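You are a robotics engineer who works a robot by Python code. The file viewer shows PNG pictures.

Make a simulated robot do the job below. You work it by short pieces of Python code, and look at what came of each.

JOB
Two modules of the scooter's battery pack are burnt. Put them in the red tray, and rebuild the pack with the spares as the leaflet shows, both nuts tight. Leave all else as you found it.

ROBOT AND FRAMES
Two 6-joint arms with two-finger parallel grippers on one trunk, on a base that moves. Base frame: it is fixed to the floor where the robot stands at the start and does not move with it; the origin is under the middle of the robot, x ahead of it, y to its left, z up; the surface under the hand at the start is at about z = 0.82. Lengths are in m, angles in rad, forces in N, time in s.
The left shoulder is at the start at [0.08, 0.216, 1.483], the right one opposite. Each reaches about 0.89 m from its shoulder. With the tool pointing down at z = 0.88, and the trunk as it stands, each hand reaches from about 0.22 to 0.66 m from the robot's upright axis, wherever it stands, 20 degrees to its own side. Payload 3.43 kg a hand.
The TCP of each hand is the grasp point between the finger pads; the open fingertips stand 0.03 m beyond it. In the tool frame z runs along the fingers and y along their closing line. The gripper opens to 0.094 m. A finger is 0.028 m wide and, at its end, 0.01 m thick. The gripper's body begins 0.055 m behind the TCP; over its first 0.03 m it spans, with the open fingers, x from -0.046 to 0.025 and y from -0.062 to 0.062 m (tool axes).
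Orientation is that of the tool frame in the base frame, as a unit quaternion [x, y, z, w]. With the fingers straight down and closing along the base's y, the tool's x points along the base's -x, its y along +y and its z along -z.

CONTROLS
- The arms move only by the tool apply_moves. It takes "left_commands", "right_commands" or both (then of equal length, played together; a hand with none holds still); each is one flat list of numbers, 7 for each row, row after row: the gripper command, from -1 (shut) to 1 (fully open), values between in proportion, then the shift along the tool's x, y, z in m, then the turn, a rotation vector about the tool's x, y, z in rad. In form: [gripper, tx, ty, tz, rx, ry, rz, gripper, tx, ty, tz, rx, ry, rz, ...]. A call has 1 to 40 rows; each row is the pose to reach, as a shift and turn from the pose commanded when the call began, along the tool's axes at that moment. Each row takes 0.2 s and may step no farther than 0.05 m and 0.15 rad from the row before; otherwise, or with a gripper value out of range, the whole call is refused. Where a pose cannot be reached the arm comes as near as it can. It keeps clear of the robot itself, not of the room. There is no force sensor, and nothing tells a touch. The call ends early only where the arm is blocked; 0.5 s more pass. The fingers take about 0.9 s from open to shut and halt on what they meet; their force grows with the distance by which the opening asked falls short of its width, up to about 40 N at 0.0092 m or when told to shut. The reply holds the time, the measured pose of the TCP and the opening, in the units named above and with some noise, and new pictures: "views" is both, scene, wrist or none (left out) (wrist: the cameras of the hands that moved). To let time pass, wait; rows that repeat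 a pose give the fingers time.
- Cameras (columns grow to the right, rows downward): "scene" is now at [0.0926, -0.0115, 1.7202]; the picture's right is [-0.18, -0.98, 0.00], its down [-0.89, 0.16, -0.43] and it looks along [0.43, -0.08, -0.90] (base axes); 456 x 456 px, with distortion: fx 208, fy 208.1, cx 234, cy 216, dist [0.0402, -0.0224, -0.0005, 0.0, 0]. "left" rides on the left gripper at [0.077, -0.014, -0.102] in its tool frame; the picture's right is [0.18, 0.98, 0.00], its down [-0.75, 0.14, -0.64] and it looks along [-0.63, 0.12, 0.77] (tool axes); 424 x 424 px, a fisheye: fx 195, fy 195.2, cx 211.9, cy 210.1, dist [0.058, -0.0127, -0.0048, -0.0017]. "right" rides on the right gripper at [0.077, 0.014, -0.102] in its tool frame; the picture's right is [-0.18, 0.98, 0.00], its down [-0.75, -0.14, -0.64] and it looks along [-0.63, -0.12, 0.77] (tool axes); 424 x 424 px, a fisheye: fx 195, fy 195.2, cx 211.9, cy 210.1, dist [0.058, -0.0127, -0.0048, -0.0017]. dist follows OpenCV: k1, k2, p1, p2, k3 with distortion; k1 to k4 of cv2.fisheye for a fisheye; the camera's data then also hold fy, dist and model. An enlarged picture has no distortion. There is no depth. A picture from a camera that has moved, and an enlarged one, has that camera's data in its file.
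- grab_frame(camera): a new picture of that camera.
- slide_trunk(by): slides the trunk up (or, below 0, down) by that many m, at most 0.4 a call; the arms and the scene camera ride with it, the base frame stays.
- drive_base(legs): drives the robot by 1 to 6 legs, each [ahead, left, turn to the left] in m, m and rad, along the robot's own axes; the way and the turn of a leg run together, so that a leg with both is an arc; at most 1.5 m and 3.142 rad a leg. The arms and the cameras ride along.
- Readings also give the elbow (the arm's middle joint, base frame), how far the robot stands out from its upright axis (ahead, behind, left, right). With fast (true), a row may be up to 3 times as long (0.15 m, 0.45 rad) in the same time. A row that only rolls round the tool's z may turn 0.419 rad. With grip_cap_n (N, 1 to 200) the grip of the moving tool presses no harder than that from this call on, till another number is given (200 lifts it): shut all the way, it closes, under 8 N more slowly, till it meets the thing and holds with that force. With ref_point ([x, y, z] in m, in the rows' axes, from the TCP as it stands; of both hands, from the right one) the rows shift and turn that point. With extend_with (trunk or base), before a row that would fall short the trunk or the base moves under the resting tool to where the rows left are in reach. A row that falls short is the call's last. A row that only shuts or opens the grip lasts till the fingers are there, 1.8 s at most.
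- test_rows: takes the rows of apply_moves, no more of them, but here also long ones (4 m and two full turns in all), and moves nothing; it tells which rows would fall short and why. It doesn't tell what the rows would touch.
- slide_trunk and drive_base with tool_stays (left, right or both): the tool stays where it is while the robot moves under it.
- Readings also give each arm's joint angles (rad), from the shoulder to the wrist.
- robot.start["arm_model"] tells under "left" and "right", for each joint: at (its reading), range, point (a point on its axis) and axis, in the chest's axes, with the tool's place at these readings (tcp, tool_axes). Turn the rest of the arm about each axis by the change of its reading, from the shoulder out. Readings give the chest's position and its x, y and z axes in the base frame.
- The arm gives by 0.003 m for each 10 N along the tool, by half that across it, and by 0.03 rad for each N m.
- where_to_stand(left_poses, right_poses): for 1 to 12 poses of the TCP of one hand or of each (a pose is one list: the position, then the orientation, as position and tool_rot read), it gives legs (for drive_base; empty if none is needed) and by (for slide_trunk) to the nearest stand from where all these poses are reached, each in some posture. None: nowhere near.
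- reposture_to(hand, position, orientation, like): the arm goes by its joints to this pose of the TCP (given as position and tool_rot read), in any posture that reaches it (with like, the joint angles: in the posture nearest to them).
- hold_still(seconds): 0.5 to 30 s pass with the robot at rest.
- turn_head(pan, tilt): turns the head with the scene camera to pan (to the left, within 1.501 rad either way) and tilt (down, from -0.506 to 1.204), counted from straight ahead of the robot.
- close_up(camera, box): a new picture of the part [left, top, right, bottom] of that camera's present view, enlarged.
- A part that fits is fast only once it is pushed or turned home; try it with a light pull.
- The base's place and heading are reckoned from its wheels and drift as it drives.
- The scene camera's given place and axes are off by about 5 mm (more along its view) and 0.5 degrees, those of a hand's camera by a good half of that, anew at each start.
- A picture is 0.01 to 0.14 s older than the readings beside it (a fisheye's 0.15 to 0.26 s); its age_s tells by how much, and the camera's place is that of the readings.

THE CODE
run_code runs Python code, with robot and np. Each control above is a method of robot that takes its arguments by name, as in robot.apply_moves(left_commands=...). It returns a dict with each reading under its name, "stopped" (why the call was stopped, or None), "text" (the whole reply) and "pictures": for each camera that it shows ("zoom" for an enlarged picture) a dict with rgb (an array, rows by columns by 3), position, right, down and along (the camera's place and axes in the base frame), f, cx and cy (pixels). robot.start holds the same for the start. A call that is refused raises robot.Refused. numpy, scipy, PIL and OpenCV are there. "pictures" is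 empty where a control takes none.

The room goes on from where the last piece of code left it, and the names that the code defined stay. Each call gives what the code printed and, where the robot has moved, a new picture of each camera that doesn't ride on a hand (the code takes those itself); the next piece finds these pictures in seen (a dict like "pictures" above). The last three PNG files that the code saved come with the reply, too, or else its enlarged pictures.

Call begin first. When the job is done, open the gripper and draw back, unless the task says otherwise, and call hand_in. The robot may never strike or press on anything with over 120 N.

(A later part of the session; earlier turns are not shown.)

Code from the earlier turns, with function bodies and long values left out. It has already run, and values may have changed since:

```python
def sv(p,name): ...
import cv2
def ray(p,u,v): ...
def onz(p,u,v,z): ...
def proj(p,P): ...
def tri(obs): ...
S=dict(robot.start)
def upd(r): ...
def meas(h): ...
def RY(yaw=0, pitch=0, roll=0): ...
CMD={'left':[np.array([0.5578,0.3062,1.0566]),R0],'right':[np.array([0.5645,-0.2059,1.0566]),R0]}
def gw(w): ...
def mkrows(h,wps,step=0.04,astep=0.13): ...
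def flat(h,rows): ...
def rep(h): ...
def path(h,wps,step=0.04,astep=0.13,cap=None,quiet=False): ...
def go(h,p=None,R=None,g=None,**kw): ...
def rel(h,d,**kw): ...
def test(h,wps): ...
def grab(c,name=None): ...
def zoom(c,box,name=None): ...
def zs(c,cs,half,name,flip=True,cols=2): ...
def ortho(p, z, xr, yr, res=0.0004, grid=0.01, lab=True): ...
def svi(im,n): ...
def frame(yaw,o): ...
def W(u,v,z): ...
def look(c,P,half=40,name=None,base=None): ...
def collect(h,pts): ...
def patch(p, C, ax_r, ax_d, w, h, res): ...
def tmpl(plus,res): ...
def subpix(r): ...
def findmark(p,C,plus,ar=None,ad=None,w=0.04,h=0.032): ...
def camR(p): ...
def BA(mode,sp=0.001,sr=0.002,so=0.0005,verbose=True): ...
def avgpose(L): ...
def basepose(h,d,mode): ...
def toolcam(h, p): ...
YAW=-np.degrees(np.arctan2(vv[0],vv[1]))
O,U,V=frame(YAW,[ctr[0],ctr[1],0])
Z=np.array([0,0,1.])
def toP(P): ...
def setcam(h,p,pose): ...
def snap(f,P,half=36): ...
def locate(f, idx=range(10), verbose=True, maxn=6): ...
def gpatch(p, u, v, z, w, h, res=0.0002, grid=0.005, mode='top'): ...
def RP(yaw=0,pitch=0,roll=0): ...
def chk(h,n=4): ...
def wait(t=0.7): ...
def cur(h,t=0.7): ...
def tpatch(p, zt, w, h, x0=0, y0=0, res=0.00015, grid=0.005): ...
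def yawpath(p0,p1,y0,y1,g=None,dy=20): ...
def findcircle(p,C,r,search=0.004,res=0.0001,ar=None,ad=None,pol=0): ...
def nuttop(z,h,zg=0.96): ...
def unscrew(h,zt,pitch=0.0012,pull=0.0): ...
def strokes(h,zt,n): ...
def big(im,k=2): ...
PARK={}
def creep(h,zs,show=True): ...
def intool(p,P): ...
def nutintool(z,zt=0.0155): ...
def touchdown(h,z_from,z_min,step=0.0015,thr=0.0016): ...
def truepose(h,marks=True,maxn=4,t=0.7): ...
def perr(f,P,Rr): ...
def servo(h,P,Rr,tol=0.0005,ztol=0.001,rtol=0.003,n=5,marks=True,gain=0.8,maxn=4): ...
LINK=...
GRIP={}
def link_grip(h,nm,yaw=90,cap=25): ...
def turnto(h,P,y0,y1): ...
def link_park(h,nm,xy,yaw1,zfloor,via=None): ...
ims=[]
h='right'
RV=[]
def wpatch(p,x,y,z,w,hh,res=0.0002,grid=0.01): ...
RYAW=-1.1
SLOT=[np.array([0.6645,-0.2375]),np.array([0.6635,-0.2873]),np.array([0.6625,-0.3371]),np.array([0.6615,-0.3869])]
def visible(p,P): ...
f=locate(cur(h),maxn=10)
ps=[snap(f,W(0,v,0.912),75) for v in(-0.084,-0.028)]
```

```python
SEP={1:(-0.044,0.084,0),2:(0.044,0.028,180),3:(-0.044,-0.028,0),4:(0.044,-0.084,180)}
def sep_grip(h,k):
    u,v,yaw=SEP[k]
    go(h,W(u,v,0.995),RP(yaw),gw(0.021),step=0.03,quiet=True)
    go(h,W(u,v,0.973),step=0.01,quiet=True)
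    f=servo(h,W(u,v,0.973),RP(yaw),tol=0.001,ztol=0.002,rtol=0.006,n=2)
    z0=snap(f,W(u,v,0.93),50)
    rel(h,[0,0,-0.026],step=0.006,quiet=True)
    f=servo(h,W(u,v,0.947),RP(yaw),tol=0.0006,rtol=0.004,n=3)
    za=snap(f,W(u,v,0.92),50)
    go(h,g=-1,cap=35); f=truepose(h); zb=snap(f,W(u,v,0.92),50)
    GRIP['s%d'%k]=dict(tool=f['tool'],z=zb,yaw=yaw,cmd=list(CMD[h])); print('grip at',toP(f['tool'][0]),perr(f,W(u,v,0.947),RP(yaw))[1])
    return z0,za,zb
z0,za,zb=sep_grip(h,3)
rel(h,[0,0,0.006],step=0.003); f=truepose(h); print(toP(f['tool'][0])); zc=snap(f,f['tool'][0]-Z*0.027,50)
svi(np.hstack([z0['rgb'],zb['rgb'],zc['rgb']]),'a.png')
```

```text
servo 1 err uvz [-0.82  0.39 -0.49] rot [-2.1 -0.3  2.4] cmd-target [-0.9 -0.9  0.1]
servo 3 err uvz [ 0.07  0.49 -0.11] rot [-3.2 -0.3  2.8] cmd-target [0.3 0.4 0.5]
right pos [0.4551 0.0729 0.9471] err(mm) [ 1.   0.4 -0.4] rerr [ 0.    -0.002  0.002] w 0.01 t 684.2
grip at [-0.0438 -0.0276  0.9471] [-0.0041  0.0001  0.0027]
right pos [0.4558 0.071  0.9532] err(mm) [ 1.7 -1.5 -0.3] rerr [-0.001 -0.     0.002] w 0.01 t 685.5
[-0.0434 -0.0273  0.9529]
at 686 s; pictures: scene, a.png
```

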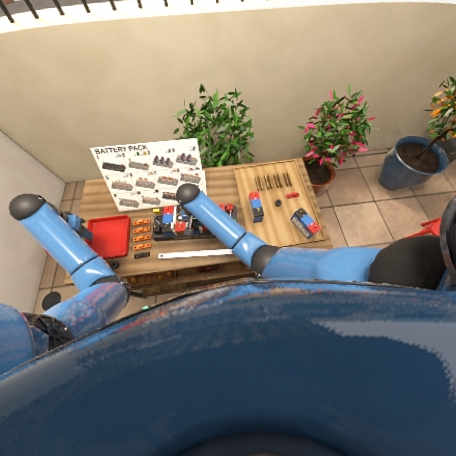

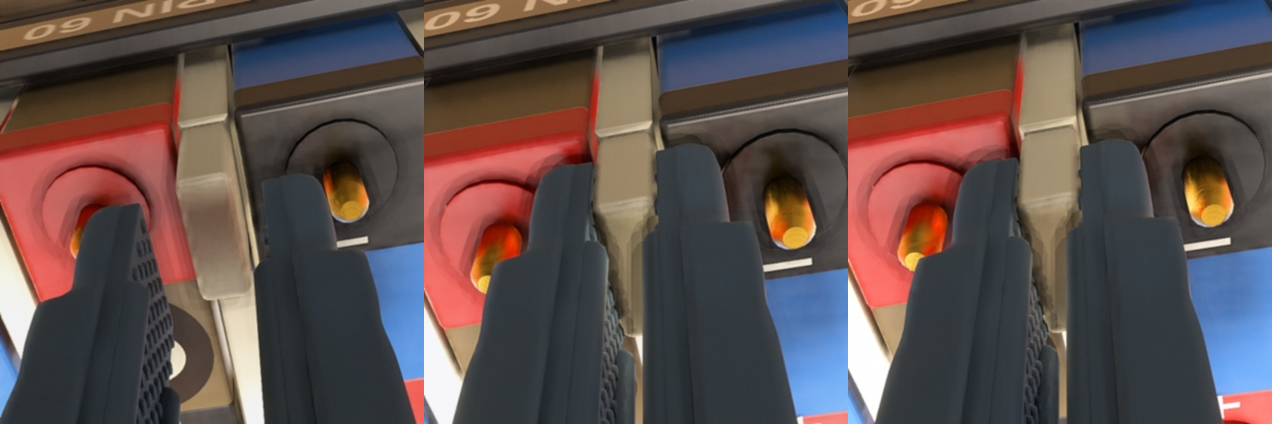

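```python
def slide(by):
    c0=S['chest position'][2]; r=upd(robot.slide_trunk(by=by)); wait(0.5); d=S['chest position'][2]-c0
    for k in CMD: CMD[k][0]=CMD[k][0]+Z*by
    print('trunk moved %.4f'%d,S['chest position'],S['trunk travel left (down, up)']); rep('left'); rep('right')
go(h,np.r_[CMD[h][0][:2],1.0],step=0.005)
go(h,np.r_[CMD[h][0][:2],1.046],step=0.005)
slide(0.024)
f=truepose(h); zc=snap(f,f['tool'][0]-Z*0.08-U*0.014,45); GRIP['s3']['held']=zc
zt=toolcam(h,zc)
im=patch(zt,[0.0145,0,0.08],[0,1,0],[0,0,1],0.04,0.12,0.0002)
for zz_ in range(30,140,10): cv2.line(im,(0,int((zz_/1000-0.02)/0.0002)),(30,int((zz_/1000-0.02)/0.0002)),(0,255,0),1); cv2.putText(im,str(zz_),(32,int((zz_/1000-0.02)/0.0002)+4),0,0.4,(0,255,0),1)
cv2.line(im,(100,0),(100,600),(255,0,255),1)
svi(im,'b.png'); svi(np.hstack([f['rgb'],zc['rgb']]),'a.png'); zoom('scene',[145,170,245,270],'c.png')
```

```text
right pos [0.4567 0.0725 0.9998] err(mm) [ 2.6 -0.  -0.2] rerr [ 0.    -0.002  0.002] w 0.01 t 688.5
right pos [0.4559 0.0715 1.046 ] err(mm) [ 1.8 -1.   0. ] rerr [-0.001 -0.     0.002] w 0.01 t 690.9
trunk moved 0.0210 [-0.0003, 0.0007, 1.5028] [-0.838, 0.002]
left pos [0.4502 0.4795 1.0429] err(mm) [ 0.2 -0.5 -1.1] rerr [-0.004  0.002 -0.005] w 0.0271 t 692.4
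right pos [0.4558 0.0706 1.0695] err(mm) [ 1.7 -1.9 -0.5] rerr [-0.001 -0.     0.002] w 0.01 t 692.4
at 693 s; pictures: scene, b.png, a.png, c.png
```

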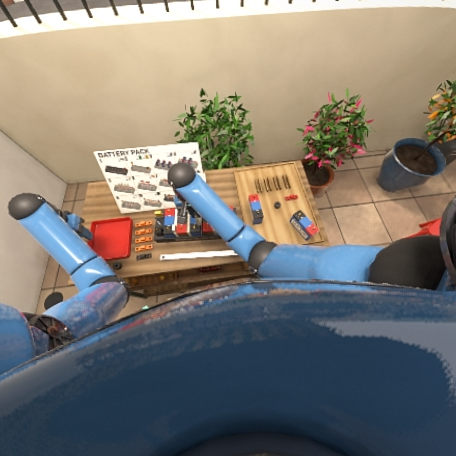

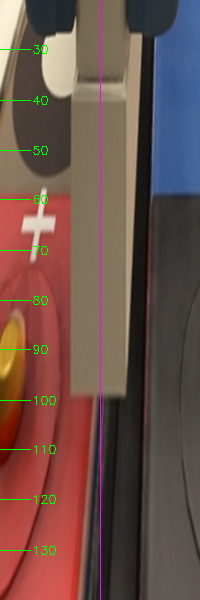

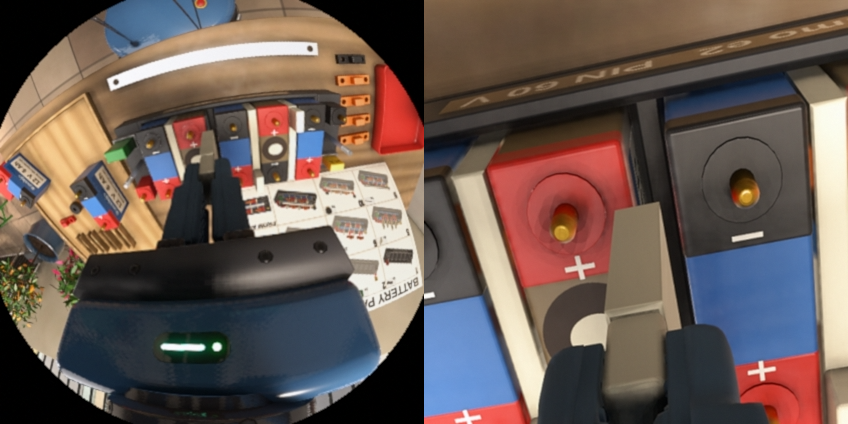

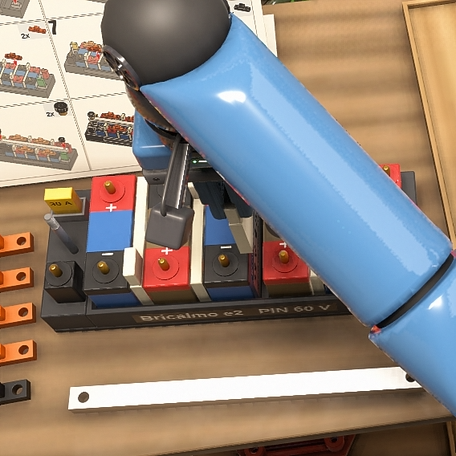

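```python
def slotP(i,z):
    c,s_=np.cos(np.radians(RYAW)),np.sin(np.radians(RYAW))
    return np.r_[SLOT[i]-0.044*np.array([c,s_]),z]
wp=[(W(0.035,-0.09,1.065),RP(0),None),(W(0.05,-0.25,1.065),None,None),(slotP(3,1.05),RY(RYAW),None)]
test(h,wp)
path(h,wp,step=0.025)
slide(-0.024)
go(h,slotP(3,0.957),step=0.015)
f=servo(h,slotP(3,0.957),RY(RYAW),marks=False,tol=0.0007,n=3)
zc=snap(f,f['tool'][0]-Z*0.10-np.array([0.014,0,0]),36)
svi(np.hstack([f['rgb'],zc['rgb']]),'a.png'); svi(tpatch(zc,0.103,0.04,0.04,x0=0.01,res=0.0001),'b.png')
```

```text
every row is in reach
right pos [ 0.6192 -0.3886  1.0485] err(mm) [ 1.7 -2.5 -1.5] rerr [ 0.002 -0.002 -0.001] w 0.01 t 698.0
trunk moved -0.0224 [0.0014, -0.0004, 1.4826] [-0.814, 0.026]
left pos [0.4501 0.4803 1.0184] err(mm) [ 0.1  0.3 -1.6] rerr [-0.004  0.004 -0.005] w 0.0271 t 699.5
right pos [ 0.6193 -0.3873  1.0258] err(mm) [ 1.8 -1.2 -0.2] rerr [0.    0.002 0.001] w 0.01 t 699.5
right pos [ 0.6182 -0.3864  0.9541] err(mm) [ 0.7 -0.3 -2.9] rerr [0.    0.    0.001] w 0.01 t 700.8
servo 3 err uvz [-0.34 -0.65  0.47] rot [-0.1  0.8  1.1] cmd-target [-1.5  1.5  2.7]
at 705 s; pictures: scene, a.png, b.png
```

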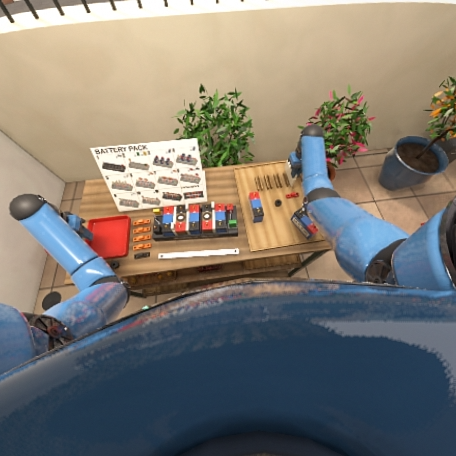

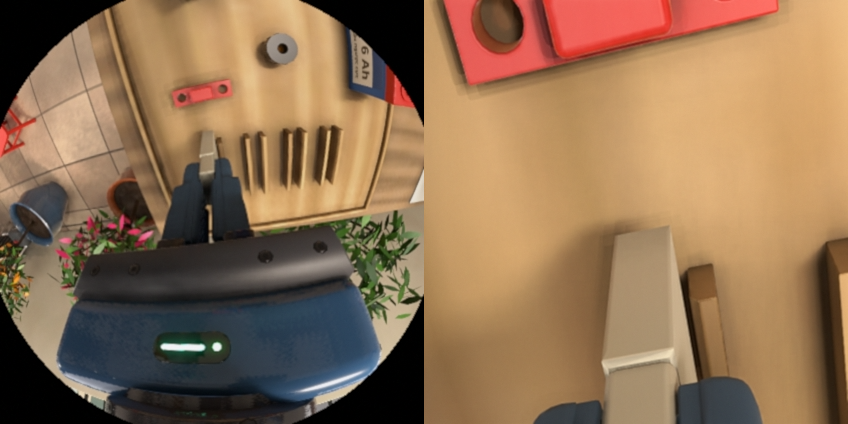

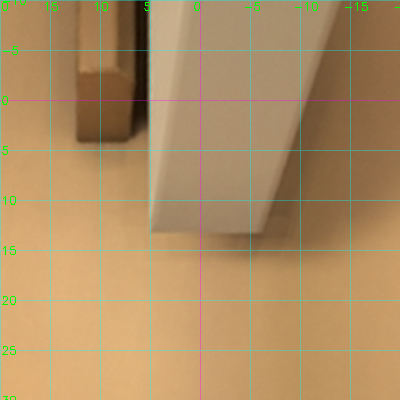

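```python
def lower(h,z_to,step=0.003,thr=0.003):
    # go down in small calls, stop when the hand lags
    off=meas(h)[0][2]-CMD[h][0][2]
    while CMD[h][0][2]>z_to+1e-6:
        p=CMD[h][0].copy(); p[2]=max(z_to,p[2]-step); go(h,p,step=0.003,quiet=True); wait(0.5)
        lag=meas(h)[0][2]-p[2]
        if lag>thr: print('LAG at',p[2],'read',meas(h)[0]); return False
    print('lowered to',CMD[h][0][2],'read',meas(h)[0]); return True
rel(h,[0,0.0004,0],quiet=True)
ok=lower(h,0.935,0.004)
if ok: zr=touchdown(h,0.933,0.918); print(zr)
f=cur(h); zc=snap(f,f['tool'][0]-Z*0.08-np.array([0.014,0,0]),36); sv(zc,'a.png')
```

```text
lowered to 0.935 read [ 0.618  -0.3864  0.9342]
  cmd 0.9330 read 0.9320 [ 0.9 -1.3 -1. ]
  cmd 0.9315 read 0.9297 [ 2.  -2.  -1.8]
  cmd 0.9300 read 0.9293 [ 1.8 -1.9 -0.7]
  cmd 0.9285 read 0.9292 [ 1.5 -1.8  0.7]
  cmd 0.9270 read 0.9292 [ 1.5 -1.8  2.2]
0.9292
at 719 s; pictures: scene, a.png
```

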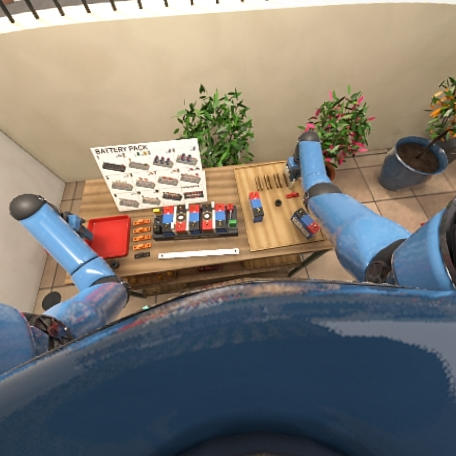

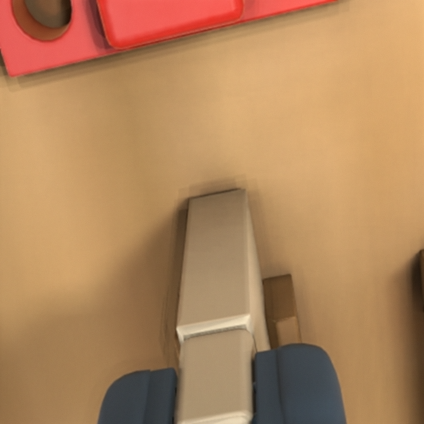

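```python
def sep_release(h,k,zr):
    creep(h,[zr],False); f=cur(h); PARK['s%d'%k]=(CMD[h][0].copy(),CMD[h][1],f['tool'])
    go(h,g=gw(0.022),quiet=True); f=cur(h); z1=snap(f,f['tool'][0]-Z*0.04,45)
    rel(h,[0,0,0.03],step=0.008,quiet=True); go(h,np.r_[CMD[h][0][:2],1.01],step=0.025,quiet=True)
    return z1
def sep_torack(h,k,i):
    u,v,yaw=SEP[k]
    rel(h,[0,0,0.006],step=0.003,quiet=True); f=truepose(h); print('lift',toP(f['tool'][0]))
    go(h,np.r_[CMD[h][0][:2],1.044],step=0.005)
    slide(0.024)
    f=truepose(h); GRIP['s%d'%k]['held']=snap(f,f['tool'][0]+f['tool'][1].apply([0.014,0,0.08]),45)
    return f
def sep_inrack(h,k,i):
    slide(-0.024)
    go(h,slotP(i,0.959),step=0.015,quiet=True)
    f=servo(h,slotP(i,0.959),RY(RYAW),marks=False,tol=0.0007,n=3)
    zc=snap(f,f['tool'][0]-Z*0.10-np.array([0.014,0,0]),36)
    return tpatch(zc,0.103,0.04,0.04,x0=0.01,res=0.0001)
z1=sep_release(h,3,zr)
path(h,[(W(0.02,-0.16,1.01),RP(0),None),(W(-0.044,0.084,1.0),None,None)],step=0.035)
z0,za,zb=sep_grip(h,1)
svi(np.hstack([z1['rgb'],z0['rgb'],zb['rgb']]),'a.png')
```

```text
right pos [0.4694 0.1831 0.9987] err(mm) [ 1.9 -0.3 -1.3] rerr [-0.004 -0.002  0.001] w 0.0218 t 728.8
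servo 1 err uvz [-0.15 -0.16 -0.56] rot [-3.5 -1.9  0.5] cmd-target [-1.   0.4  0.9]
servo 3 err uvz [-0.09  0.76  0.17] rot [0.  4.6 0.9] cmd-target [-1.6  1.4  1.4]
right pos [0.4685 0.1844 0.9488] err(mm) [ 2.4 -0.6  0.4] rerr [-0.002 -0.001  0.005] w 0.0099 t 740.2
grip at [-0.0446  0.0849  0.9478] [-0.0004 -0.0015  0.0014]
at 741 s; pictures: scene, a.png
```

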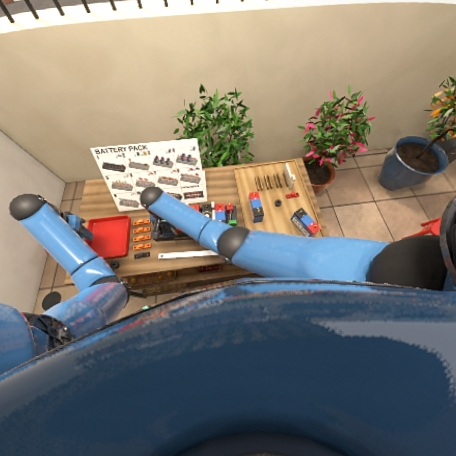

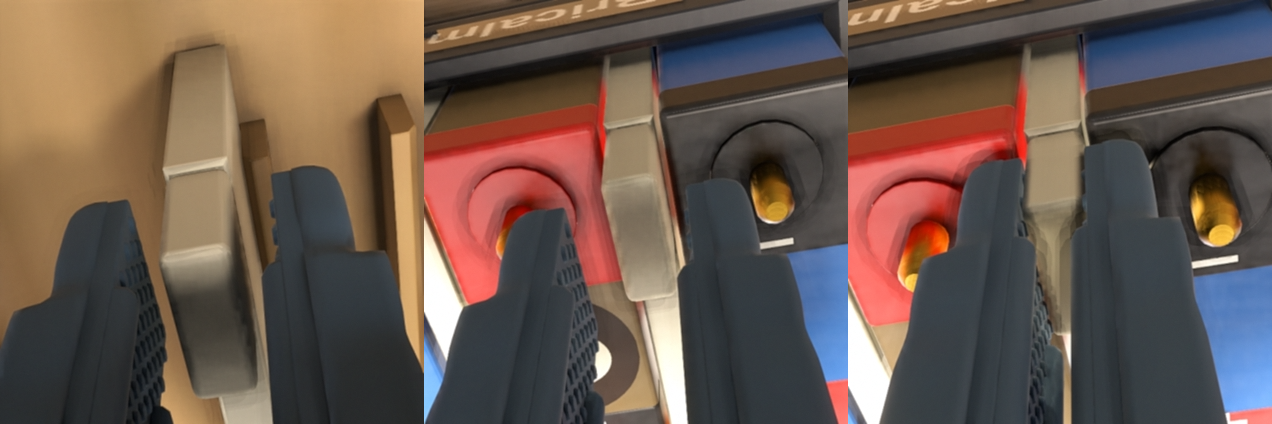

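```python
assert 0.008<S['right_grip_width']<0.012
f=sep_torack(h,1,2)
wp=[(W(-0.03,0.0,1.065),RP(0),None),(W(0.035,-0.09,1.065),RP(0),None),(W(0.05,-0.25,1.065),None,None),(slotP(2,1.068),RY(RYAW),None)]
path(h,wp,step=0.025)
im=sep_inrack(h,1,2); svi(np.hstack([GRIP['s1']['held']['rgb'][:400],im]),'a.png')
```

```text
lift [-0.0441  0.0848  0.9529]
right pos [0.4678 0.1843 1.0419] err(mm) [ 1.7 -0.7 -2.1] rerr [-0.001  0.001  0.005] w 0.0099 t 746.3
trunk moved 0.0217 [-0.0011, 0.0005, 1.5048] [-0.838, 0.002]
left pos [0.4507 0.481  1.0428] err(mm) [ 0.7  1.  -1.2] rerr [-0.004  0.002 -0.005] w 0.0271 t 747.8
right pos [0.4666 0.1834 1.0669] err(mm) [ 0.5 -1.6 -1.1] rerr [-0.001  0.001  0.005] w 0.0099 t 747.8
right pos [ 0.6183 -0.3375  1.0663] err(mm) [-0.2 -1.2 -1.7] rerr [-0.002  0.002 -0.003] w 0.0099 t 754.0
trunk moved -0.0197 [0.0015, -0.0005, 1.4851] [-0.814, 0.026]
left pos [0.4499 0.4809 1.0192] err(mm) [-0.1  0.9 -0.8] rerr [-0.004  0.004 -0.005] w 0.0271 t 755.5
right pos [ 0.6195 -0.3379  1.0427] err(mm) [ 1.  -1.6 -1.3] rerr [ 0.     0.002 -0.003] w 0.0099 t 755.5
servo 3 err uvz [ 0.41 -0.16 -0.68] rot [-1.  -6.9 -2.4] cmd-target [-0.5  0.1  0.7]
at 762 s; pictures: scene, a.png
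```

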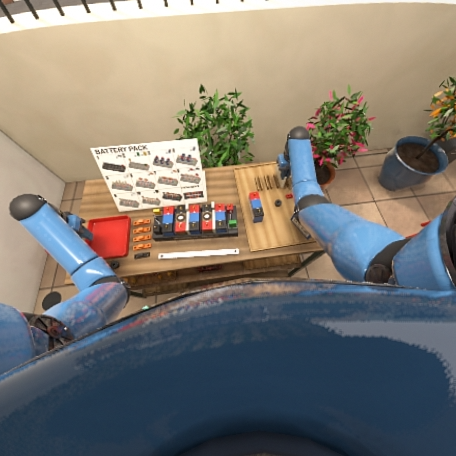

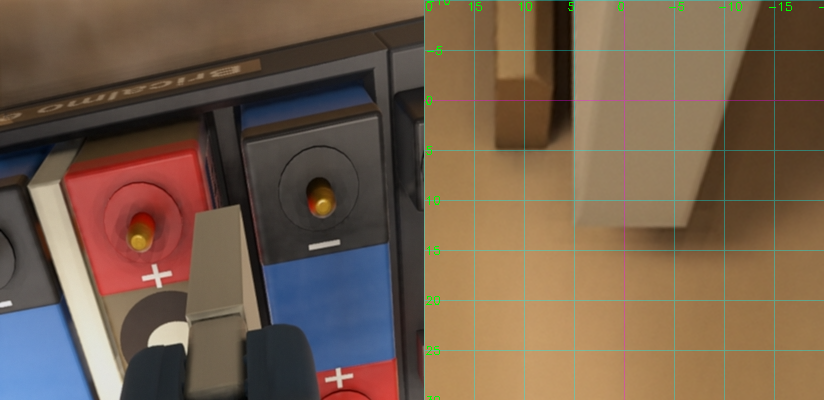

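```python
rel(h,[0,0.0012,0],quiet=True)
ok=lower(h,0.935,0.004); assert ok
zr=touchdown(h,0.933,0.922); assert zr
z1=sep_release(h,1,zr)
turnto(h,W(0.044,-0.10,1.01),6,100); turnto(h,W(0.044,0.028,1.0),100,180)
z0,za,zb=sep_grip(h,2)
svi(np.hstack([z1['rgb'],z0['rgb'],zb['rgb']]),'a.png'); print(S['right_joint angles'])
```

```text
lowered to 0.935 read [ 0.617  -0.3361  0.9346]
  cmd 0.9330 read 0.9323 [ 0.6 -1.4 -0.7]
  cmd 0.9315 read 0.9310 [ 0.2 -2.  -0.5]
  cmd 0.9300 read 0.9299 [-0.1 -0.5 -0.1]
  cmd 0.9285 read 0.9299 [-0.1 -0.4  1.4]
  cmd 0.9270 read 0.9299 [-0.3 -0.2  2.9]
servo 1 err uvz [0.13 0.01 0.4 ] rot [ 0.   2.4 -0.6] cmd-target [-0.4  1.1  0.8]
servo 0 err uvz [ 0.48 -0.14  0.5 ] rot [-0.1  2.8 -0.6] cmd-target [-0.4  1.1  0.8]
right pos [0.5479 0.1163 0.9477] err(mm) [ 0.1 -1.8 -0.1] rerr [ 0.     0.004 -0.002] w 0.0099 t 793.3
grip at [0.0445 0.0276 0.9475] [-0.0006  0.0034 -0.0007]
[-0.616, 0.714, 0.0, 0.714, 0.002, -1.429, -2.402]
at 794 s; pictures: scene, a.png
```

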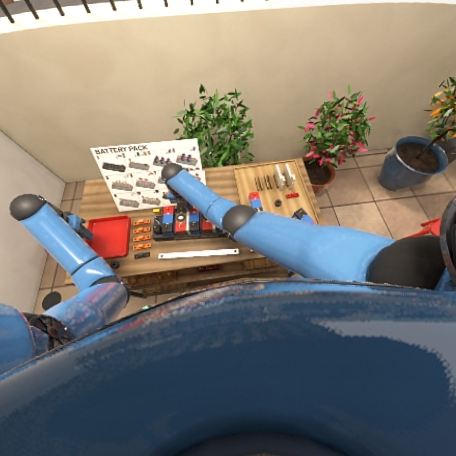

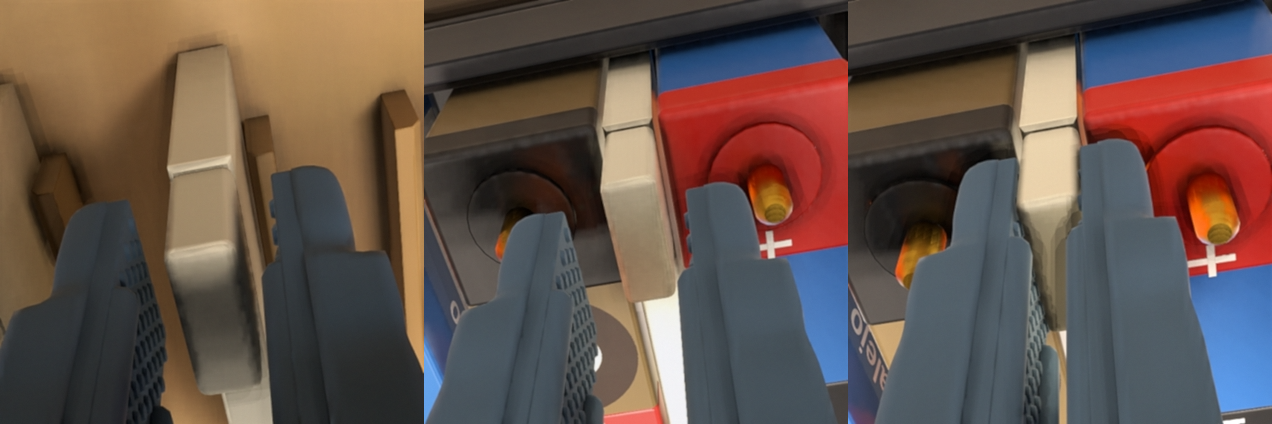

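```python
def sep_back_to_rack(k,i):
    f=sep_torack(h,k,i)
    path(h,[(W(0.05,-0.15,1.066),RP(178),None),(W(0.075,-0.22,1.066),RP(172),None)],step=0.025)
    turnto(h,np.array([0.58,-0.22,1.066]),172,60)
    turnto(h,slotP(i,1.066),60,RYAW-YAW)
    im=sep_inrack(h,k,i); svi(np.hstack([GRIP['s%d'%k]['held']['rgb'][:400],im]),'a.png')
sep_back_to_rack(2,1)
```

```text
lift [0.0437 0.0277 0.9528]
right pos [0.5496 0.116  1.0435] err(mm) [ 1.8 -2.1 -0.5] rerr [ 0.     0.004 -0.002] w 0.0099 t 799.7
trunk moved 0.0211 [-0.0, -0.0017, 1.5058] [-0.838, 0.002]
left pos [0.4497 0.4792 1.043 ] err(mm) [-0.3 -0.8 -1. ] rerr [-0.004  0.002 -0.005] w 0.0271 t 801.2
right pos [0.5485 0.1162 1.0673] err(mm) [ 0.7 -1.9 -0.7] rerr [ 0.     0.004 -0.002] w 0.0099 t 801.2
right pos [ 0.5518 -0.1362  1.0648] err(mm) [ 3.4 -3.3 -1.2] rerr [ 0.     0.002 -0.001] w 0.0099 t 804.5
trunk moved -0.0227 [0.0022, -0.0004, 1.4836] [-0.814, 0.026]
left pos [0.4519 0.4788 1.0208] err(mm) [ 1.9 -1.2  0.8] rerr [-0.004  0.004 -0.005] w 0.0271 t 811.6
right pos [ 0.6204 -0.2879  1.04  ] err(mm) [ 0.9 -1.4 -2. ] rerr [-0.002  0.     0.005] w 0.0099 t 811.6
servo 3 err uvz [-0.07 -0.45  0.63] rot [ 2.9 -4.1  2.3] cmd-target [-0.9 -0.3  1.8]
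at 818 s; pictures: scene, a.png
```

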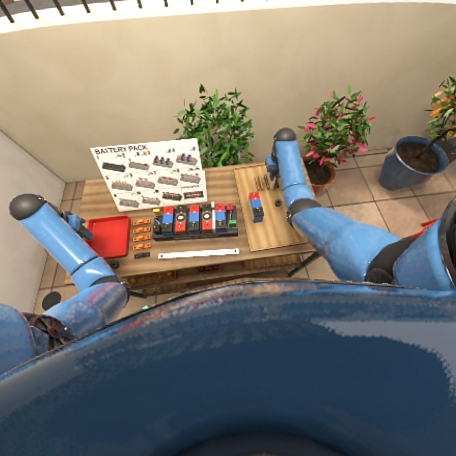

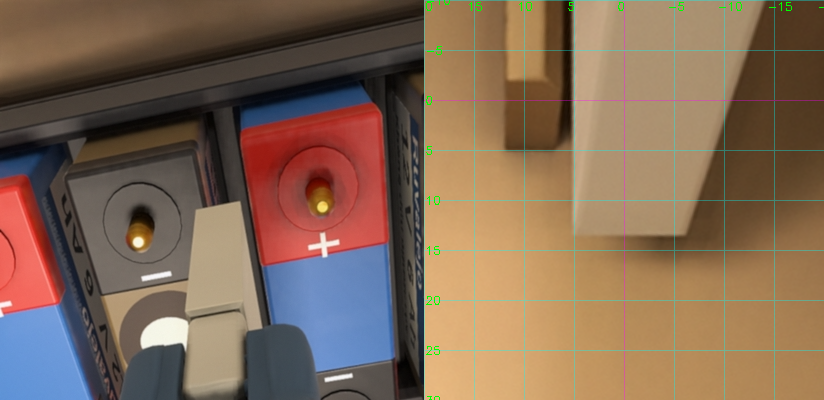

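```python
rel(h,[0,0.0003,0],quiet=True)
ok=lower(h,0.935,0.004); assert ok
zr=touchdown(h,0.933,0.922); assert zr
z1=sep_release(h,2,zr)
turnto(h,W(0.044,-0.15,1.01),6,100); turnto(h,W(0.044,-0.084,1.0),100,180)
z0,za,zb=sep_grip(h,4)
svi(np.hstack([z1['rgb'],z0['rgb'],zb['rgb']]),'b.png')
assert 0.008<S['right_grip_width']<0.012
sep_back_to_rack(4,0)
```

```text
lowered to 0.935 read [ 0.619  -0.289   0.9335]
  cmd 0.9330 read 0.9314 [ 0.2 -1.6 -1.6]
  cmd 0.9315 read 0.9316 [ 0.7 -2.6  0.1]
  cmd 0.9300 read 0.9312 [ 0.8 -2.6  1.2]
  cmd 0.9285 read 0.9312 [ 0.8 -2.6  2.7]
servo 1 err uvz [ 0.   -0.94 -0.94] rot [-2.8 -4.9 -2.1] cmd-target [-0.8  1.4  0.9]
servo 3 err uvz [-0.31  0.15 -0.06] rot [-0.1 -1.6  3.5] cmd-target [-1.3  0.8  1.7]
right pos [0.5336 0.0047 0.9463] err(mm) [ 0.4 -2.1 -2.4] rerr [-0.001 -0.003  0.005] w 0.0097 t 853.8
grip at [ 0.0438 -0.084   0.9471] [-0.0015 -0.0012  0.0031]
lift [ 0.0437 -0.084   0.9537]
right pos [0.5322 0.0067 1.0427] err(mm) [-1.  -0.1 -1.3] rerr [-0.001 -0.003  0.005] w 0.0097 t 860.1
trunk moved 0.0224 [0.0002, -0.0, 1.5062] [-0.838, 0.002]
left pos [0.4493 0.4796 1.0439] err(mm) [-0.7 -0.4 -0.1] rerr [-0.004  0.002 -0.005] w 0.0271 t 861.6
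right pos [0.5327 0.005  1.0673] err(mm) [-0.5 -1.8 -0.7] rerr [ 0.001 -0.004  0.005] w 0.0097 t 861.6
right pos [ 0.5488 -0.1336  1.0658] err(mm) [ 0.4 -0.7 -0.2] rerr [-0.001 -0.004  0.004] w 0.0097 t 863.9
trunk moved -0.0239 [0.0004, 0.0013, 1.4829] [-0.814, 0.026]
left pos [0.4505 0.4802 1.0194] err(mm) [ 0.5  0.2 -0.6] rerr [-0.004  0.004 -0.005] w 0.0271 t 871.0
right pos [ 0.6204 -0.2392  1.0404] err(mm) [-0.1 -2.5 -1.6] rerr [-0.002  0.002  0.003] w 0.0097 t 871.0
servo 3 err uvz [-0.14  0.39  0.84] rot [-1.7  1.2  3.6] cmd-target [-0.8  0.8  3.1]
at 877 s; pictures: scene, b.png, a.png
```

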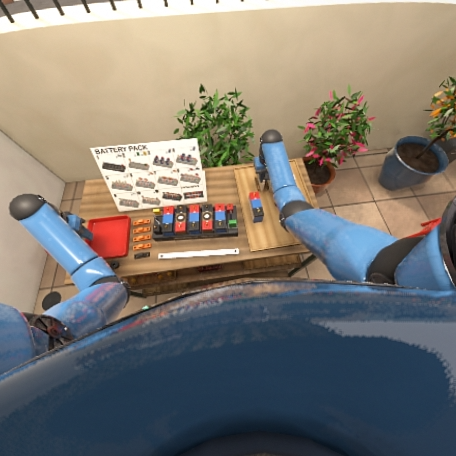

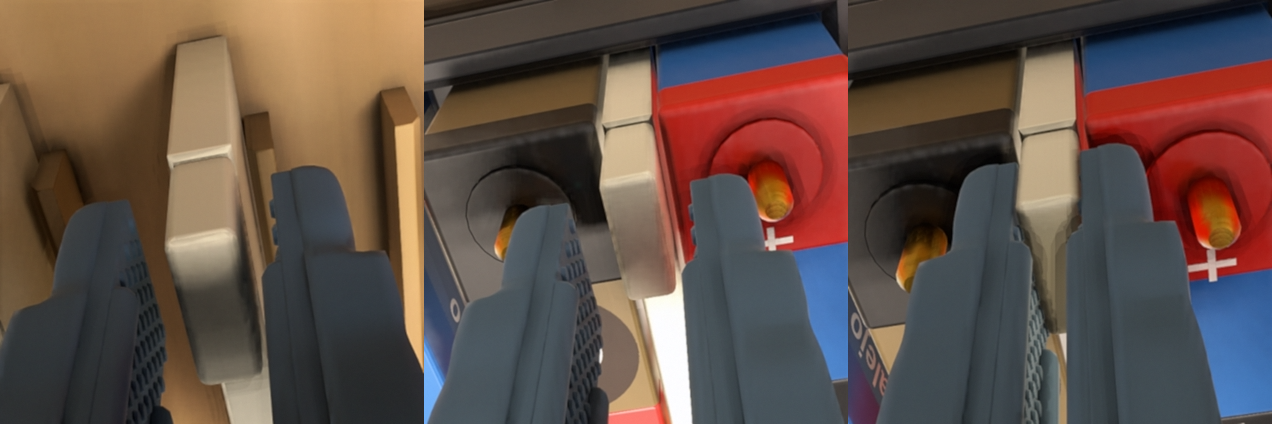

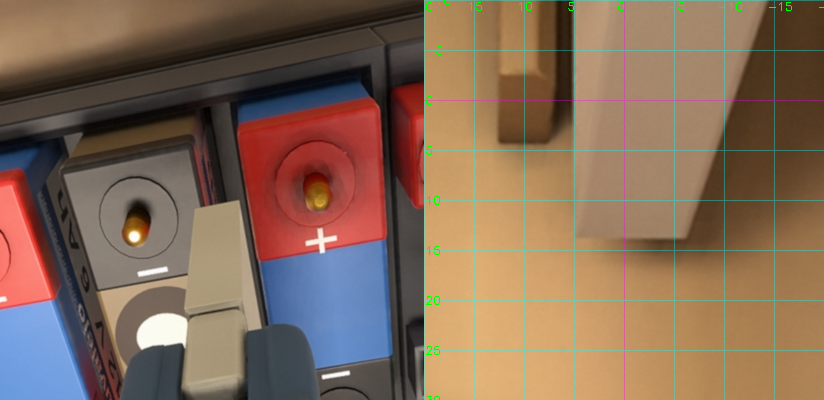

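```python
rel(h,[0,0.001,0],quiet=True)
ok=lower(h,0.935,0.004); assert ok
zr=touchdown(h,0.933,0.922); assert zr
z1=sep_release(h,4,zr)
go(h,[0.57,-0.19,1.01],RY(0),g=1,step=0.03); S1a=cur(h); S1az=snap(S1a,[0.51,-0.17,0.905],75)
go(h,[0.49,-0.39,1.01],RY(0),step=0.03); S2a=cur(h); S2az=snap(S2a,[0.41,-0.39,0.905],75)
svi(np.hstack([z1['rgb'],S1a['rgb'],S2a['rgb']]),'a.png')
svi(np.hstack([wpatch(S1az,0.51,-0.17,0.905,0.15,0.15,0.0003),wpatch(S2az,0.41,-0.39,0.905,0.15,0.15,0.0003)]),'b.png')
```

```text
lowered to 0.935 read [ 0.6196 -0.2368  0.9341]
  cmd 0.9330 read 0.9310 [ 1.  -1.7 -2. ]
  cmd 0.9315 read 0.9302 [ 1.1 -1.7 -1.3]
  cmd 0.9300 read 0.9302 [ 1.1 -1.6  0.2]
  cmd 0.9285 read 0.9302 [ 0.8 -1.9  1.7]
right pos [ 0.57   -0.1932  1.0085] err(mm) [ 0.  -3.2 -1.5] rerr [ 0.002 -0.002  0.   ] w 0.0936 t 897.0
right pos [ 0.4887 -0.3916  1.008 ] err(mm) [-1.3 -1.6 -2. ] rerr [ 0.004 -0.002  0.   ] w 0.0936 t 899.8
Traceback (most recent call last):
  File "code58", line 9, in <module>
    svi(np.hstack([wpatch(S1az,0.51,-0.17,0.905,0.15,0.15,0.0003),wpatch(S2az,0.41,-0.39,0.905,0.15,0.15,0.0003)]),'b.png')
        ~~~~~~~~~^^^^^^^^^^^^^^^^^^^^^^^^^^^^^^^^^^^^^^^^^^^^^^^^^^^^^^^^^^^^^^^^^^^^^^^^^^^^^^^^^^^^^^^^^^^^^^^^^
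ValueError: all the input array dimensions except for the concatenation axis must match exactly, but along dimension 0, the array at index 0 has size 500 and the array at index 1 has size 501
at 900 s; pictures: scene, a.png
```

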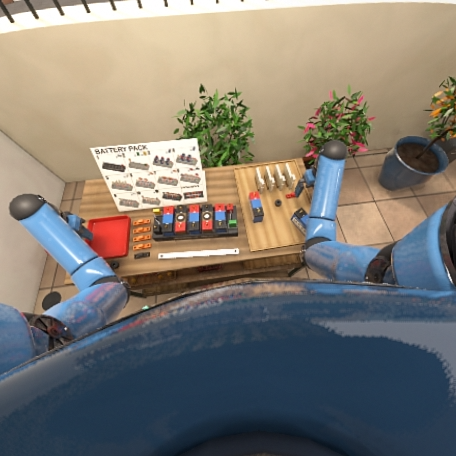

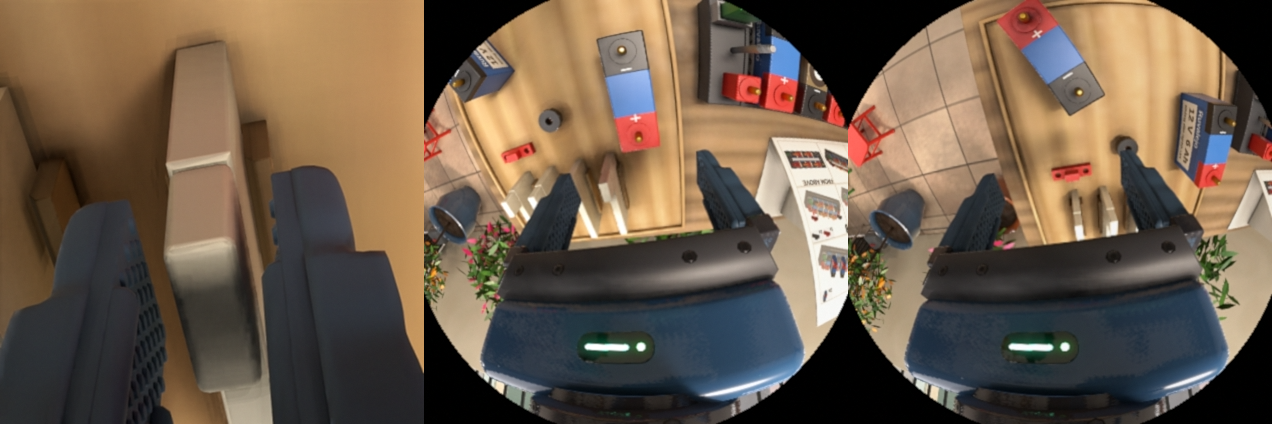

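```python
def wpatch(p,x,y,z,w,hh,res=0.0002,grid=0.01):
    return ortho(p,z,(x-hh/2,x+hh/2),(y-w/2,y+w/2),res,grid)[:int(hh/res)-1,:int(w/res)-1]
svi(np.hstack([wpatch(S1az,0.51,-0.17,0.905,0.15,0.15,0.0003),wpatch(S2az,0.41,-0.39,0.905,0.15,0.15,0.0003)]),'b.png')
h='left'
path(h,[([0.50,0.33,1.01],RP(0),None),(W(0,0.056,1.0),RP(0),gw(0.0462))],step=0.03)
go(h,W(0,0.056,0.965),step=0.01); go(h,W(0,0.056,0.948),step=0.006)
f=servo(h,W(0,0.056,0.9465),RP(0),tol=0.0004,rtol=0.004,n=6)
z=snap(f,W(0,0.056,0.912),55); svi(np.hstack([z['rgb'],tpatch(z,0.0325,0.085,0.0636)]),'a.png'); print(S['left_grip_width'])
```

```text
left pos [0.5064 0.1486 0.9981] err(mm) [-1.4 -1.6 -1.9] rerr [ 0.002  0.004 -0.001] w 0.046 t 903.6
left pos [0.5075 0.1485 0.9628] err(mm) [-0.3 -1.7 -2.2] rerr [ 0.     0.004 -0.001] w 0.046 t 904.9
left pos [0.508  0.1494 0.9472] err(mm) [ 0.2 -0.8 -0.8] rerr [ 0.     0.004 -0.001] w 0.046 t 905.9
servo 6 err uvz [0.1  0.08 0.04] rot [ 5.7  3.4 -0.8] cmd-target [0.3 0.3 0.6]
0.046
at 914 s; pictures: scene, b.png, a.png
```

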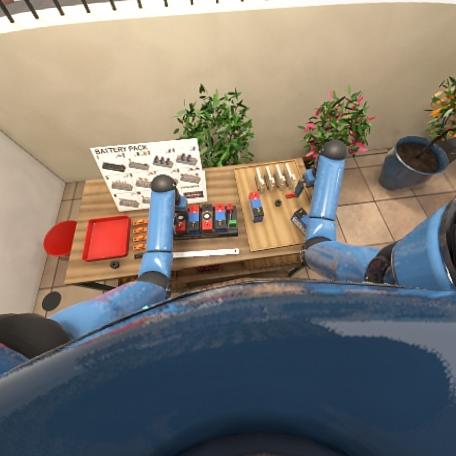

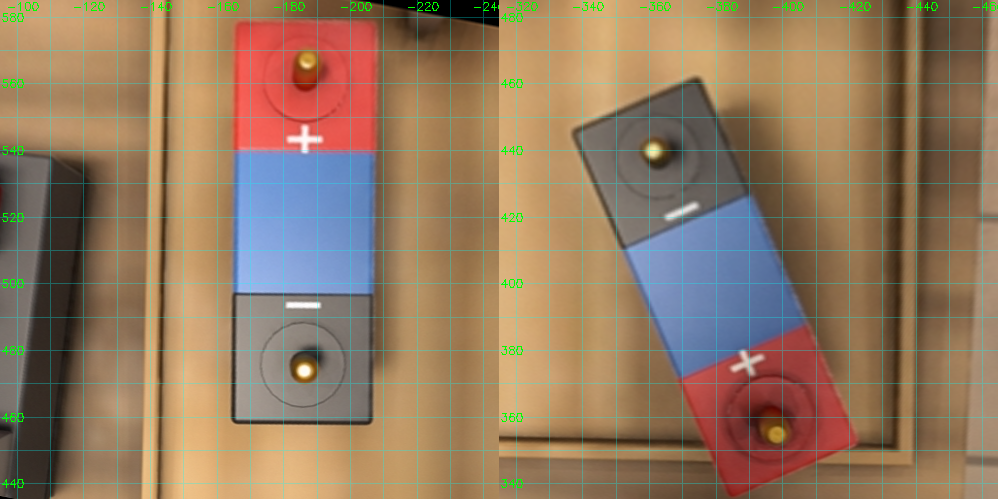

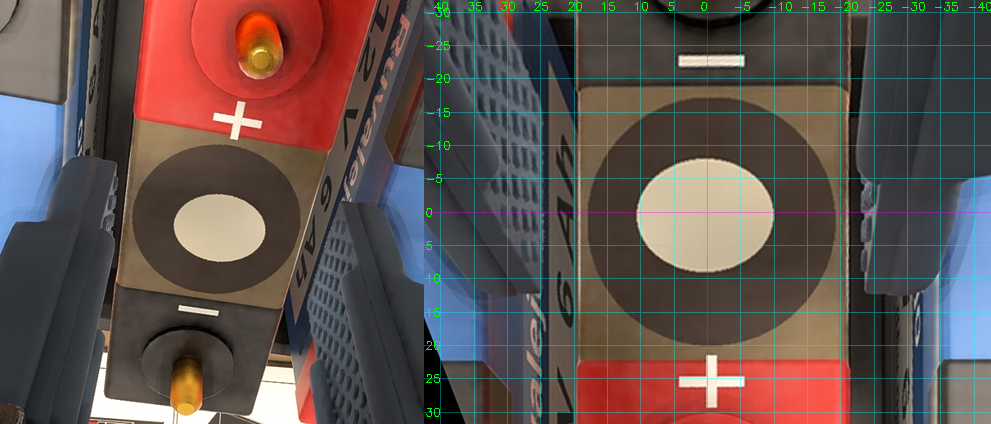

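```python
rel(h,-V*0.0007,quiet=True)
ok=lower(h,0.936,0.0025,thr=0.002)
f=truepose(h); print(toP(f['tool'][0])); z=snap(f,W(0,0.056,0.912),55)
if ok: ok=lower(h,0.9185,0.004,thr=0.002)
f=truepose(h); print(toP(f['tool'][0])); z2=snap(f,W(0,0.056,0.912),60)
svi(np.hstack([z['rgb'],z2['rgb']]),'a.png')
```

```text
lowered to 0.936 read [0.5078 0.1496 0.9355]
[-0.0004  0.0549  0.9349]
lowered to 0.9185 read [0.5084 0.1495 0.9184]
[-0.      0.0548  0.9182]
at 927 s; pictures: scene, a.png
```

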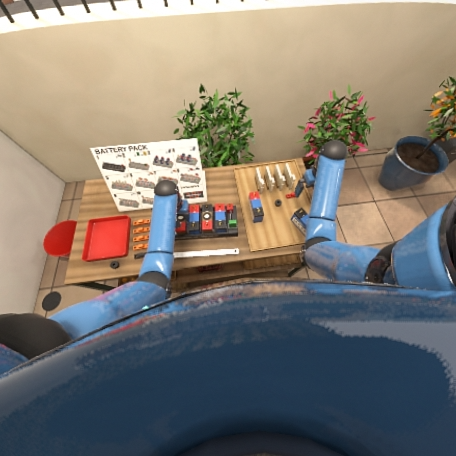

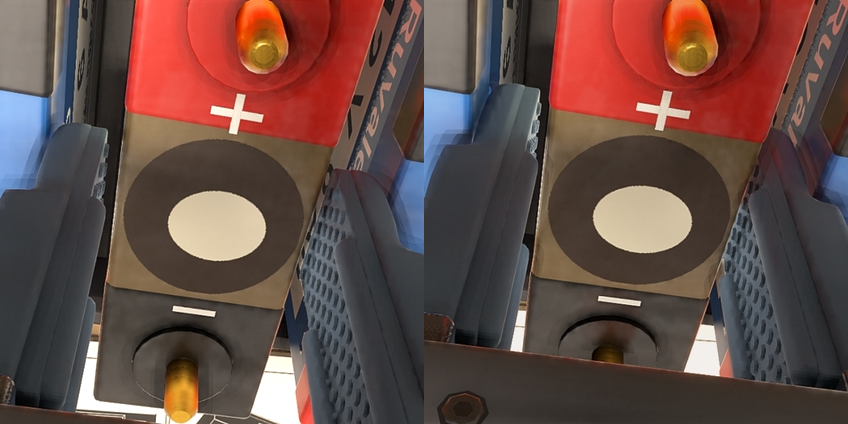

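```python
rel(h,V*0.0007,quiet=True)
go(h,g=-1,cap=40); f=truepose(h); print(toP(f['tool'][0])); GRIP['m2']=dict(tool=f['tool'])
za=snap(f,W(0,0.056,0.912),60)
MIDX=[0,1,4,5,8,9,6,7]
rel(h,[0,0,0.008],step=0.003); f=locate(cur(h),MIDX); zb=snap(f,f['tool'][0]-Z*0.0066,60)
svi(np.hstack([za['rgb'],zb['rgb']]),'a.png')
```

```text
left pos [0.5089 0.1499 0.9181] err(mm) [ 0.8 -0.5 -0.4] rerr [ 0.004  0.004 -0.003] w 0.0418 t 928.2
[0.0003 0.0555 0.9186]
left pos [0.5095 0.151  0.9238] err(mm) [ 1.4  0.6 -2.7] rerr [ 0.004  0.004 -0.003] w 0.0418 t 929.8
located by [5, 1, 6, 7, 9, 8] cost 3.9 corr [-0.8  0.7  0.9 -1.6  0.5  0.8] true-cmd (u,v,z) [ 0.4 -0.2 -3.1] rot [ 0.5  5.1 -1.8]
at 931 s; pictures: scene, a.png
```

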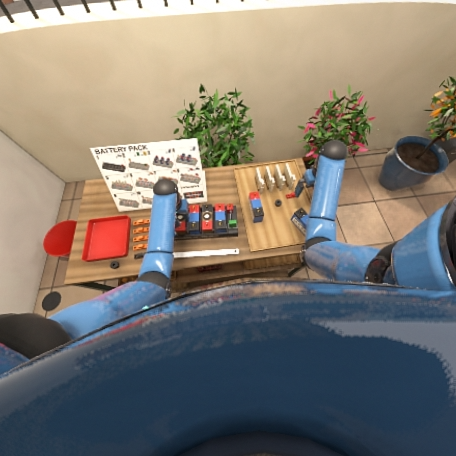

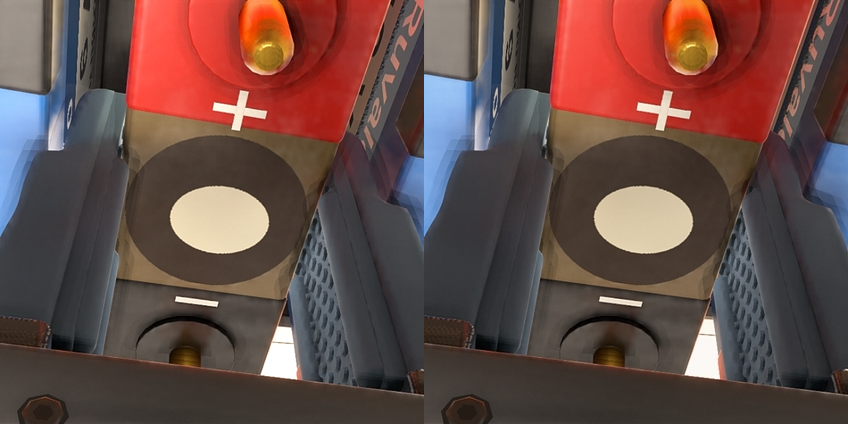

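```python
go(h,np.r_[CMD[h][0][:2],0.97],step=0.005); go(h,np.r_[CMD[h][0][:2],1.03],step=0.008)
slide(0.024)
f=locate(cur(h),MIDX); zb=snap(f,f['tool'][0]-Z*0.0066,60)
svi(np.hstack([f['rgb'],zb['rgb']]),'a.png'); zoom('scene',[140,170,240,270],'b.png')
test(h,[([0.51,0.33,1.054],RP(0),None),([0.508,0.52,1.054],RY(-2.5),None)])
```

```text
left pos [0.5084 0.1497 0.9705] err(mm) [ 0.3 -0.7  0.5] rerr [ 0.004  0.004 -0.003] w 0.0418 t 933.5
left pos [0.5076 0.1506 1.0297] err(mm) [-0.5  0.2 -0.3] rerr [ 0.004  0.004 -0.003] w 0.0418 t 935.5
trunk moved 0.0225 [0.0006, 0.0006, 1.5059] [-0.838, 0.002]
left pos [0.5076 0.1496 1.0544] err(mm) [-0.5 -0.8  0.4] rerr [ 0.004  0.004 -0.003] w 0.0418 t 937.0
right pos [ 0.4883 -0.3919  1.0317] err(mm) [-1.7 -1.9 -2.3] rerr [ 0.002 -0.002  0.   ] w 0.0936 t 937.0
located by [5, 6, 4, 7, 9, 8] cost 1.9 corr [-0.   1.   0.7 -0.2  0.2  0.5] true-cmd (u,v,z) [-1.  -1.3  0. ] rot [ 2.5  4.5 -2.7]
every row is in reach
at 938 s; pictures: scene, a.png, b.png
```

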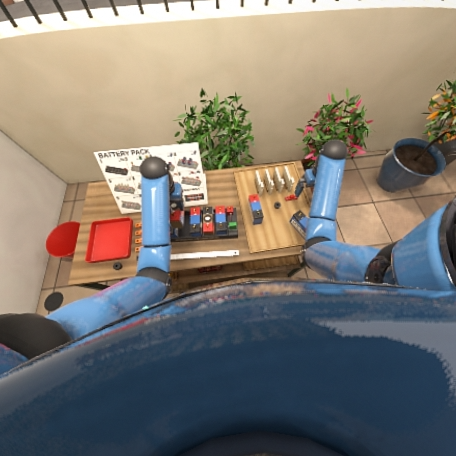

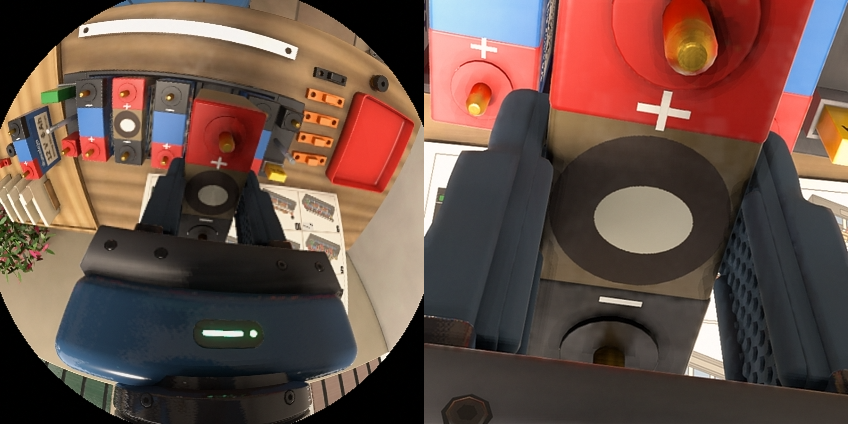

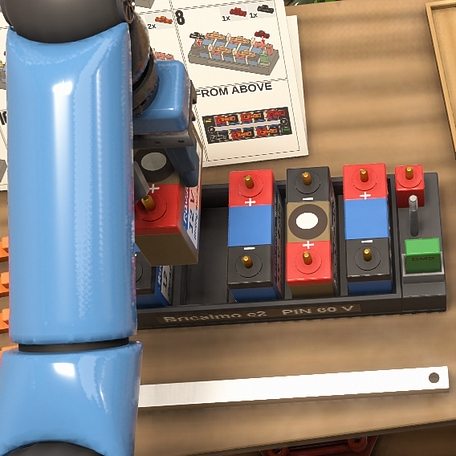

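```python
path(h,[([0.51,0.33,1.054],RP(0),None),([0.507,0.522,1.054],RY(-2.5),None)],step=0.02)
slide(-0.024)
go(h,[0.507,0.522,0.96],step=0.015)
f=cur(h); svi(np.hstack([f['rgb'],wpatch(f,0.49,0.49,0.853,0.255,0.255,0.0006,0.02)[:424]]),'a.png')
```

```text
left pos [0.5063 0.522  1.0539] err(mm) [-0.7  0.  -0.1] rerr [ 0.     0.002 -0.002] w 0.0418 t 942.4
trunk moved -0.0194 [0.0017, 0.0002, 1.4858] [-0.814, 0.026]
left pos [0.5046 0.521  1.0297] err(mm) [-2.4 -1.  -0.3] rerr [ 0.     0.002 -0.002] w 0.0418 t 943.9
right pos [ 0.4888 -0.3907  1.0086] err(mm) [-1.2 -0.7 -1.4] rerr [ 0.002 -0.002  0.   ] w 0.0936 t 943.9
left pos [0.5052 0.5229 0.959 ] err(mm) [-1.8  0.9 -1. ] rerr [ 0.     0.002 -0.002] w 0.0418 t 945.4
at 946 s; pictures: scene, a.png
```

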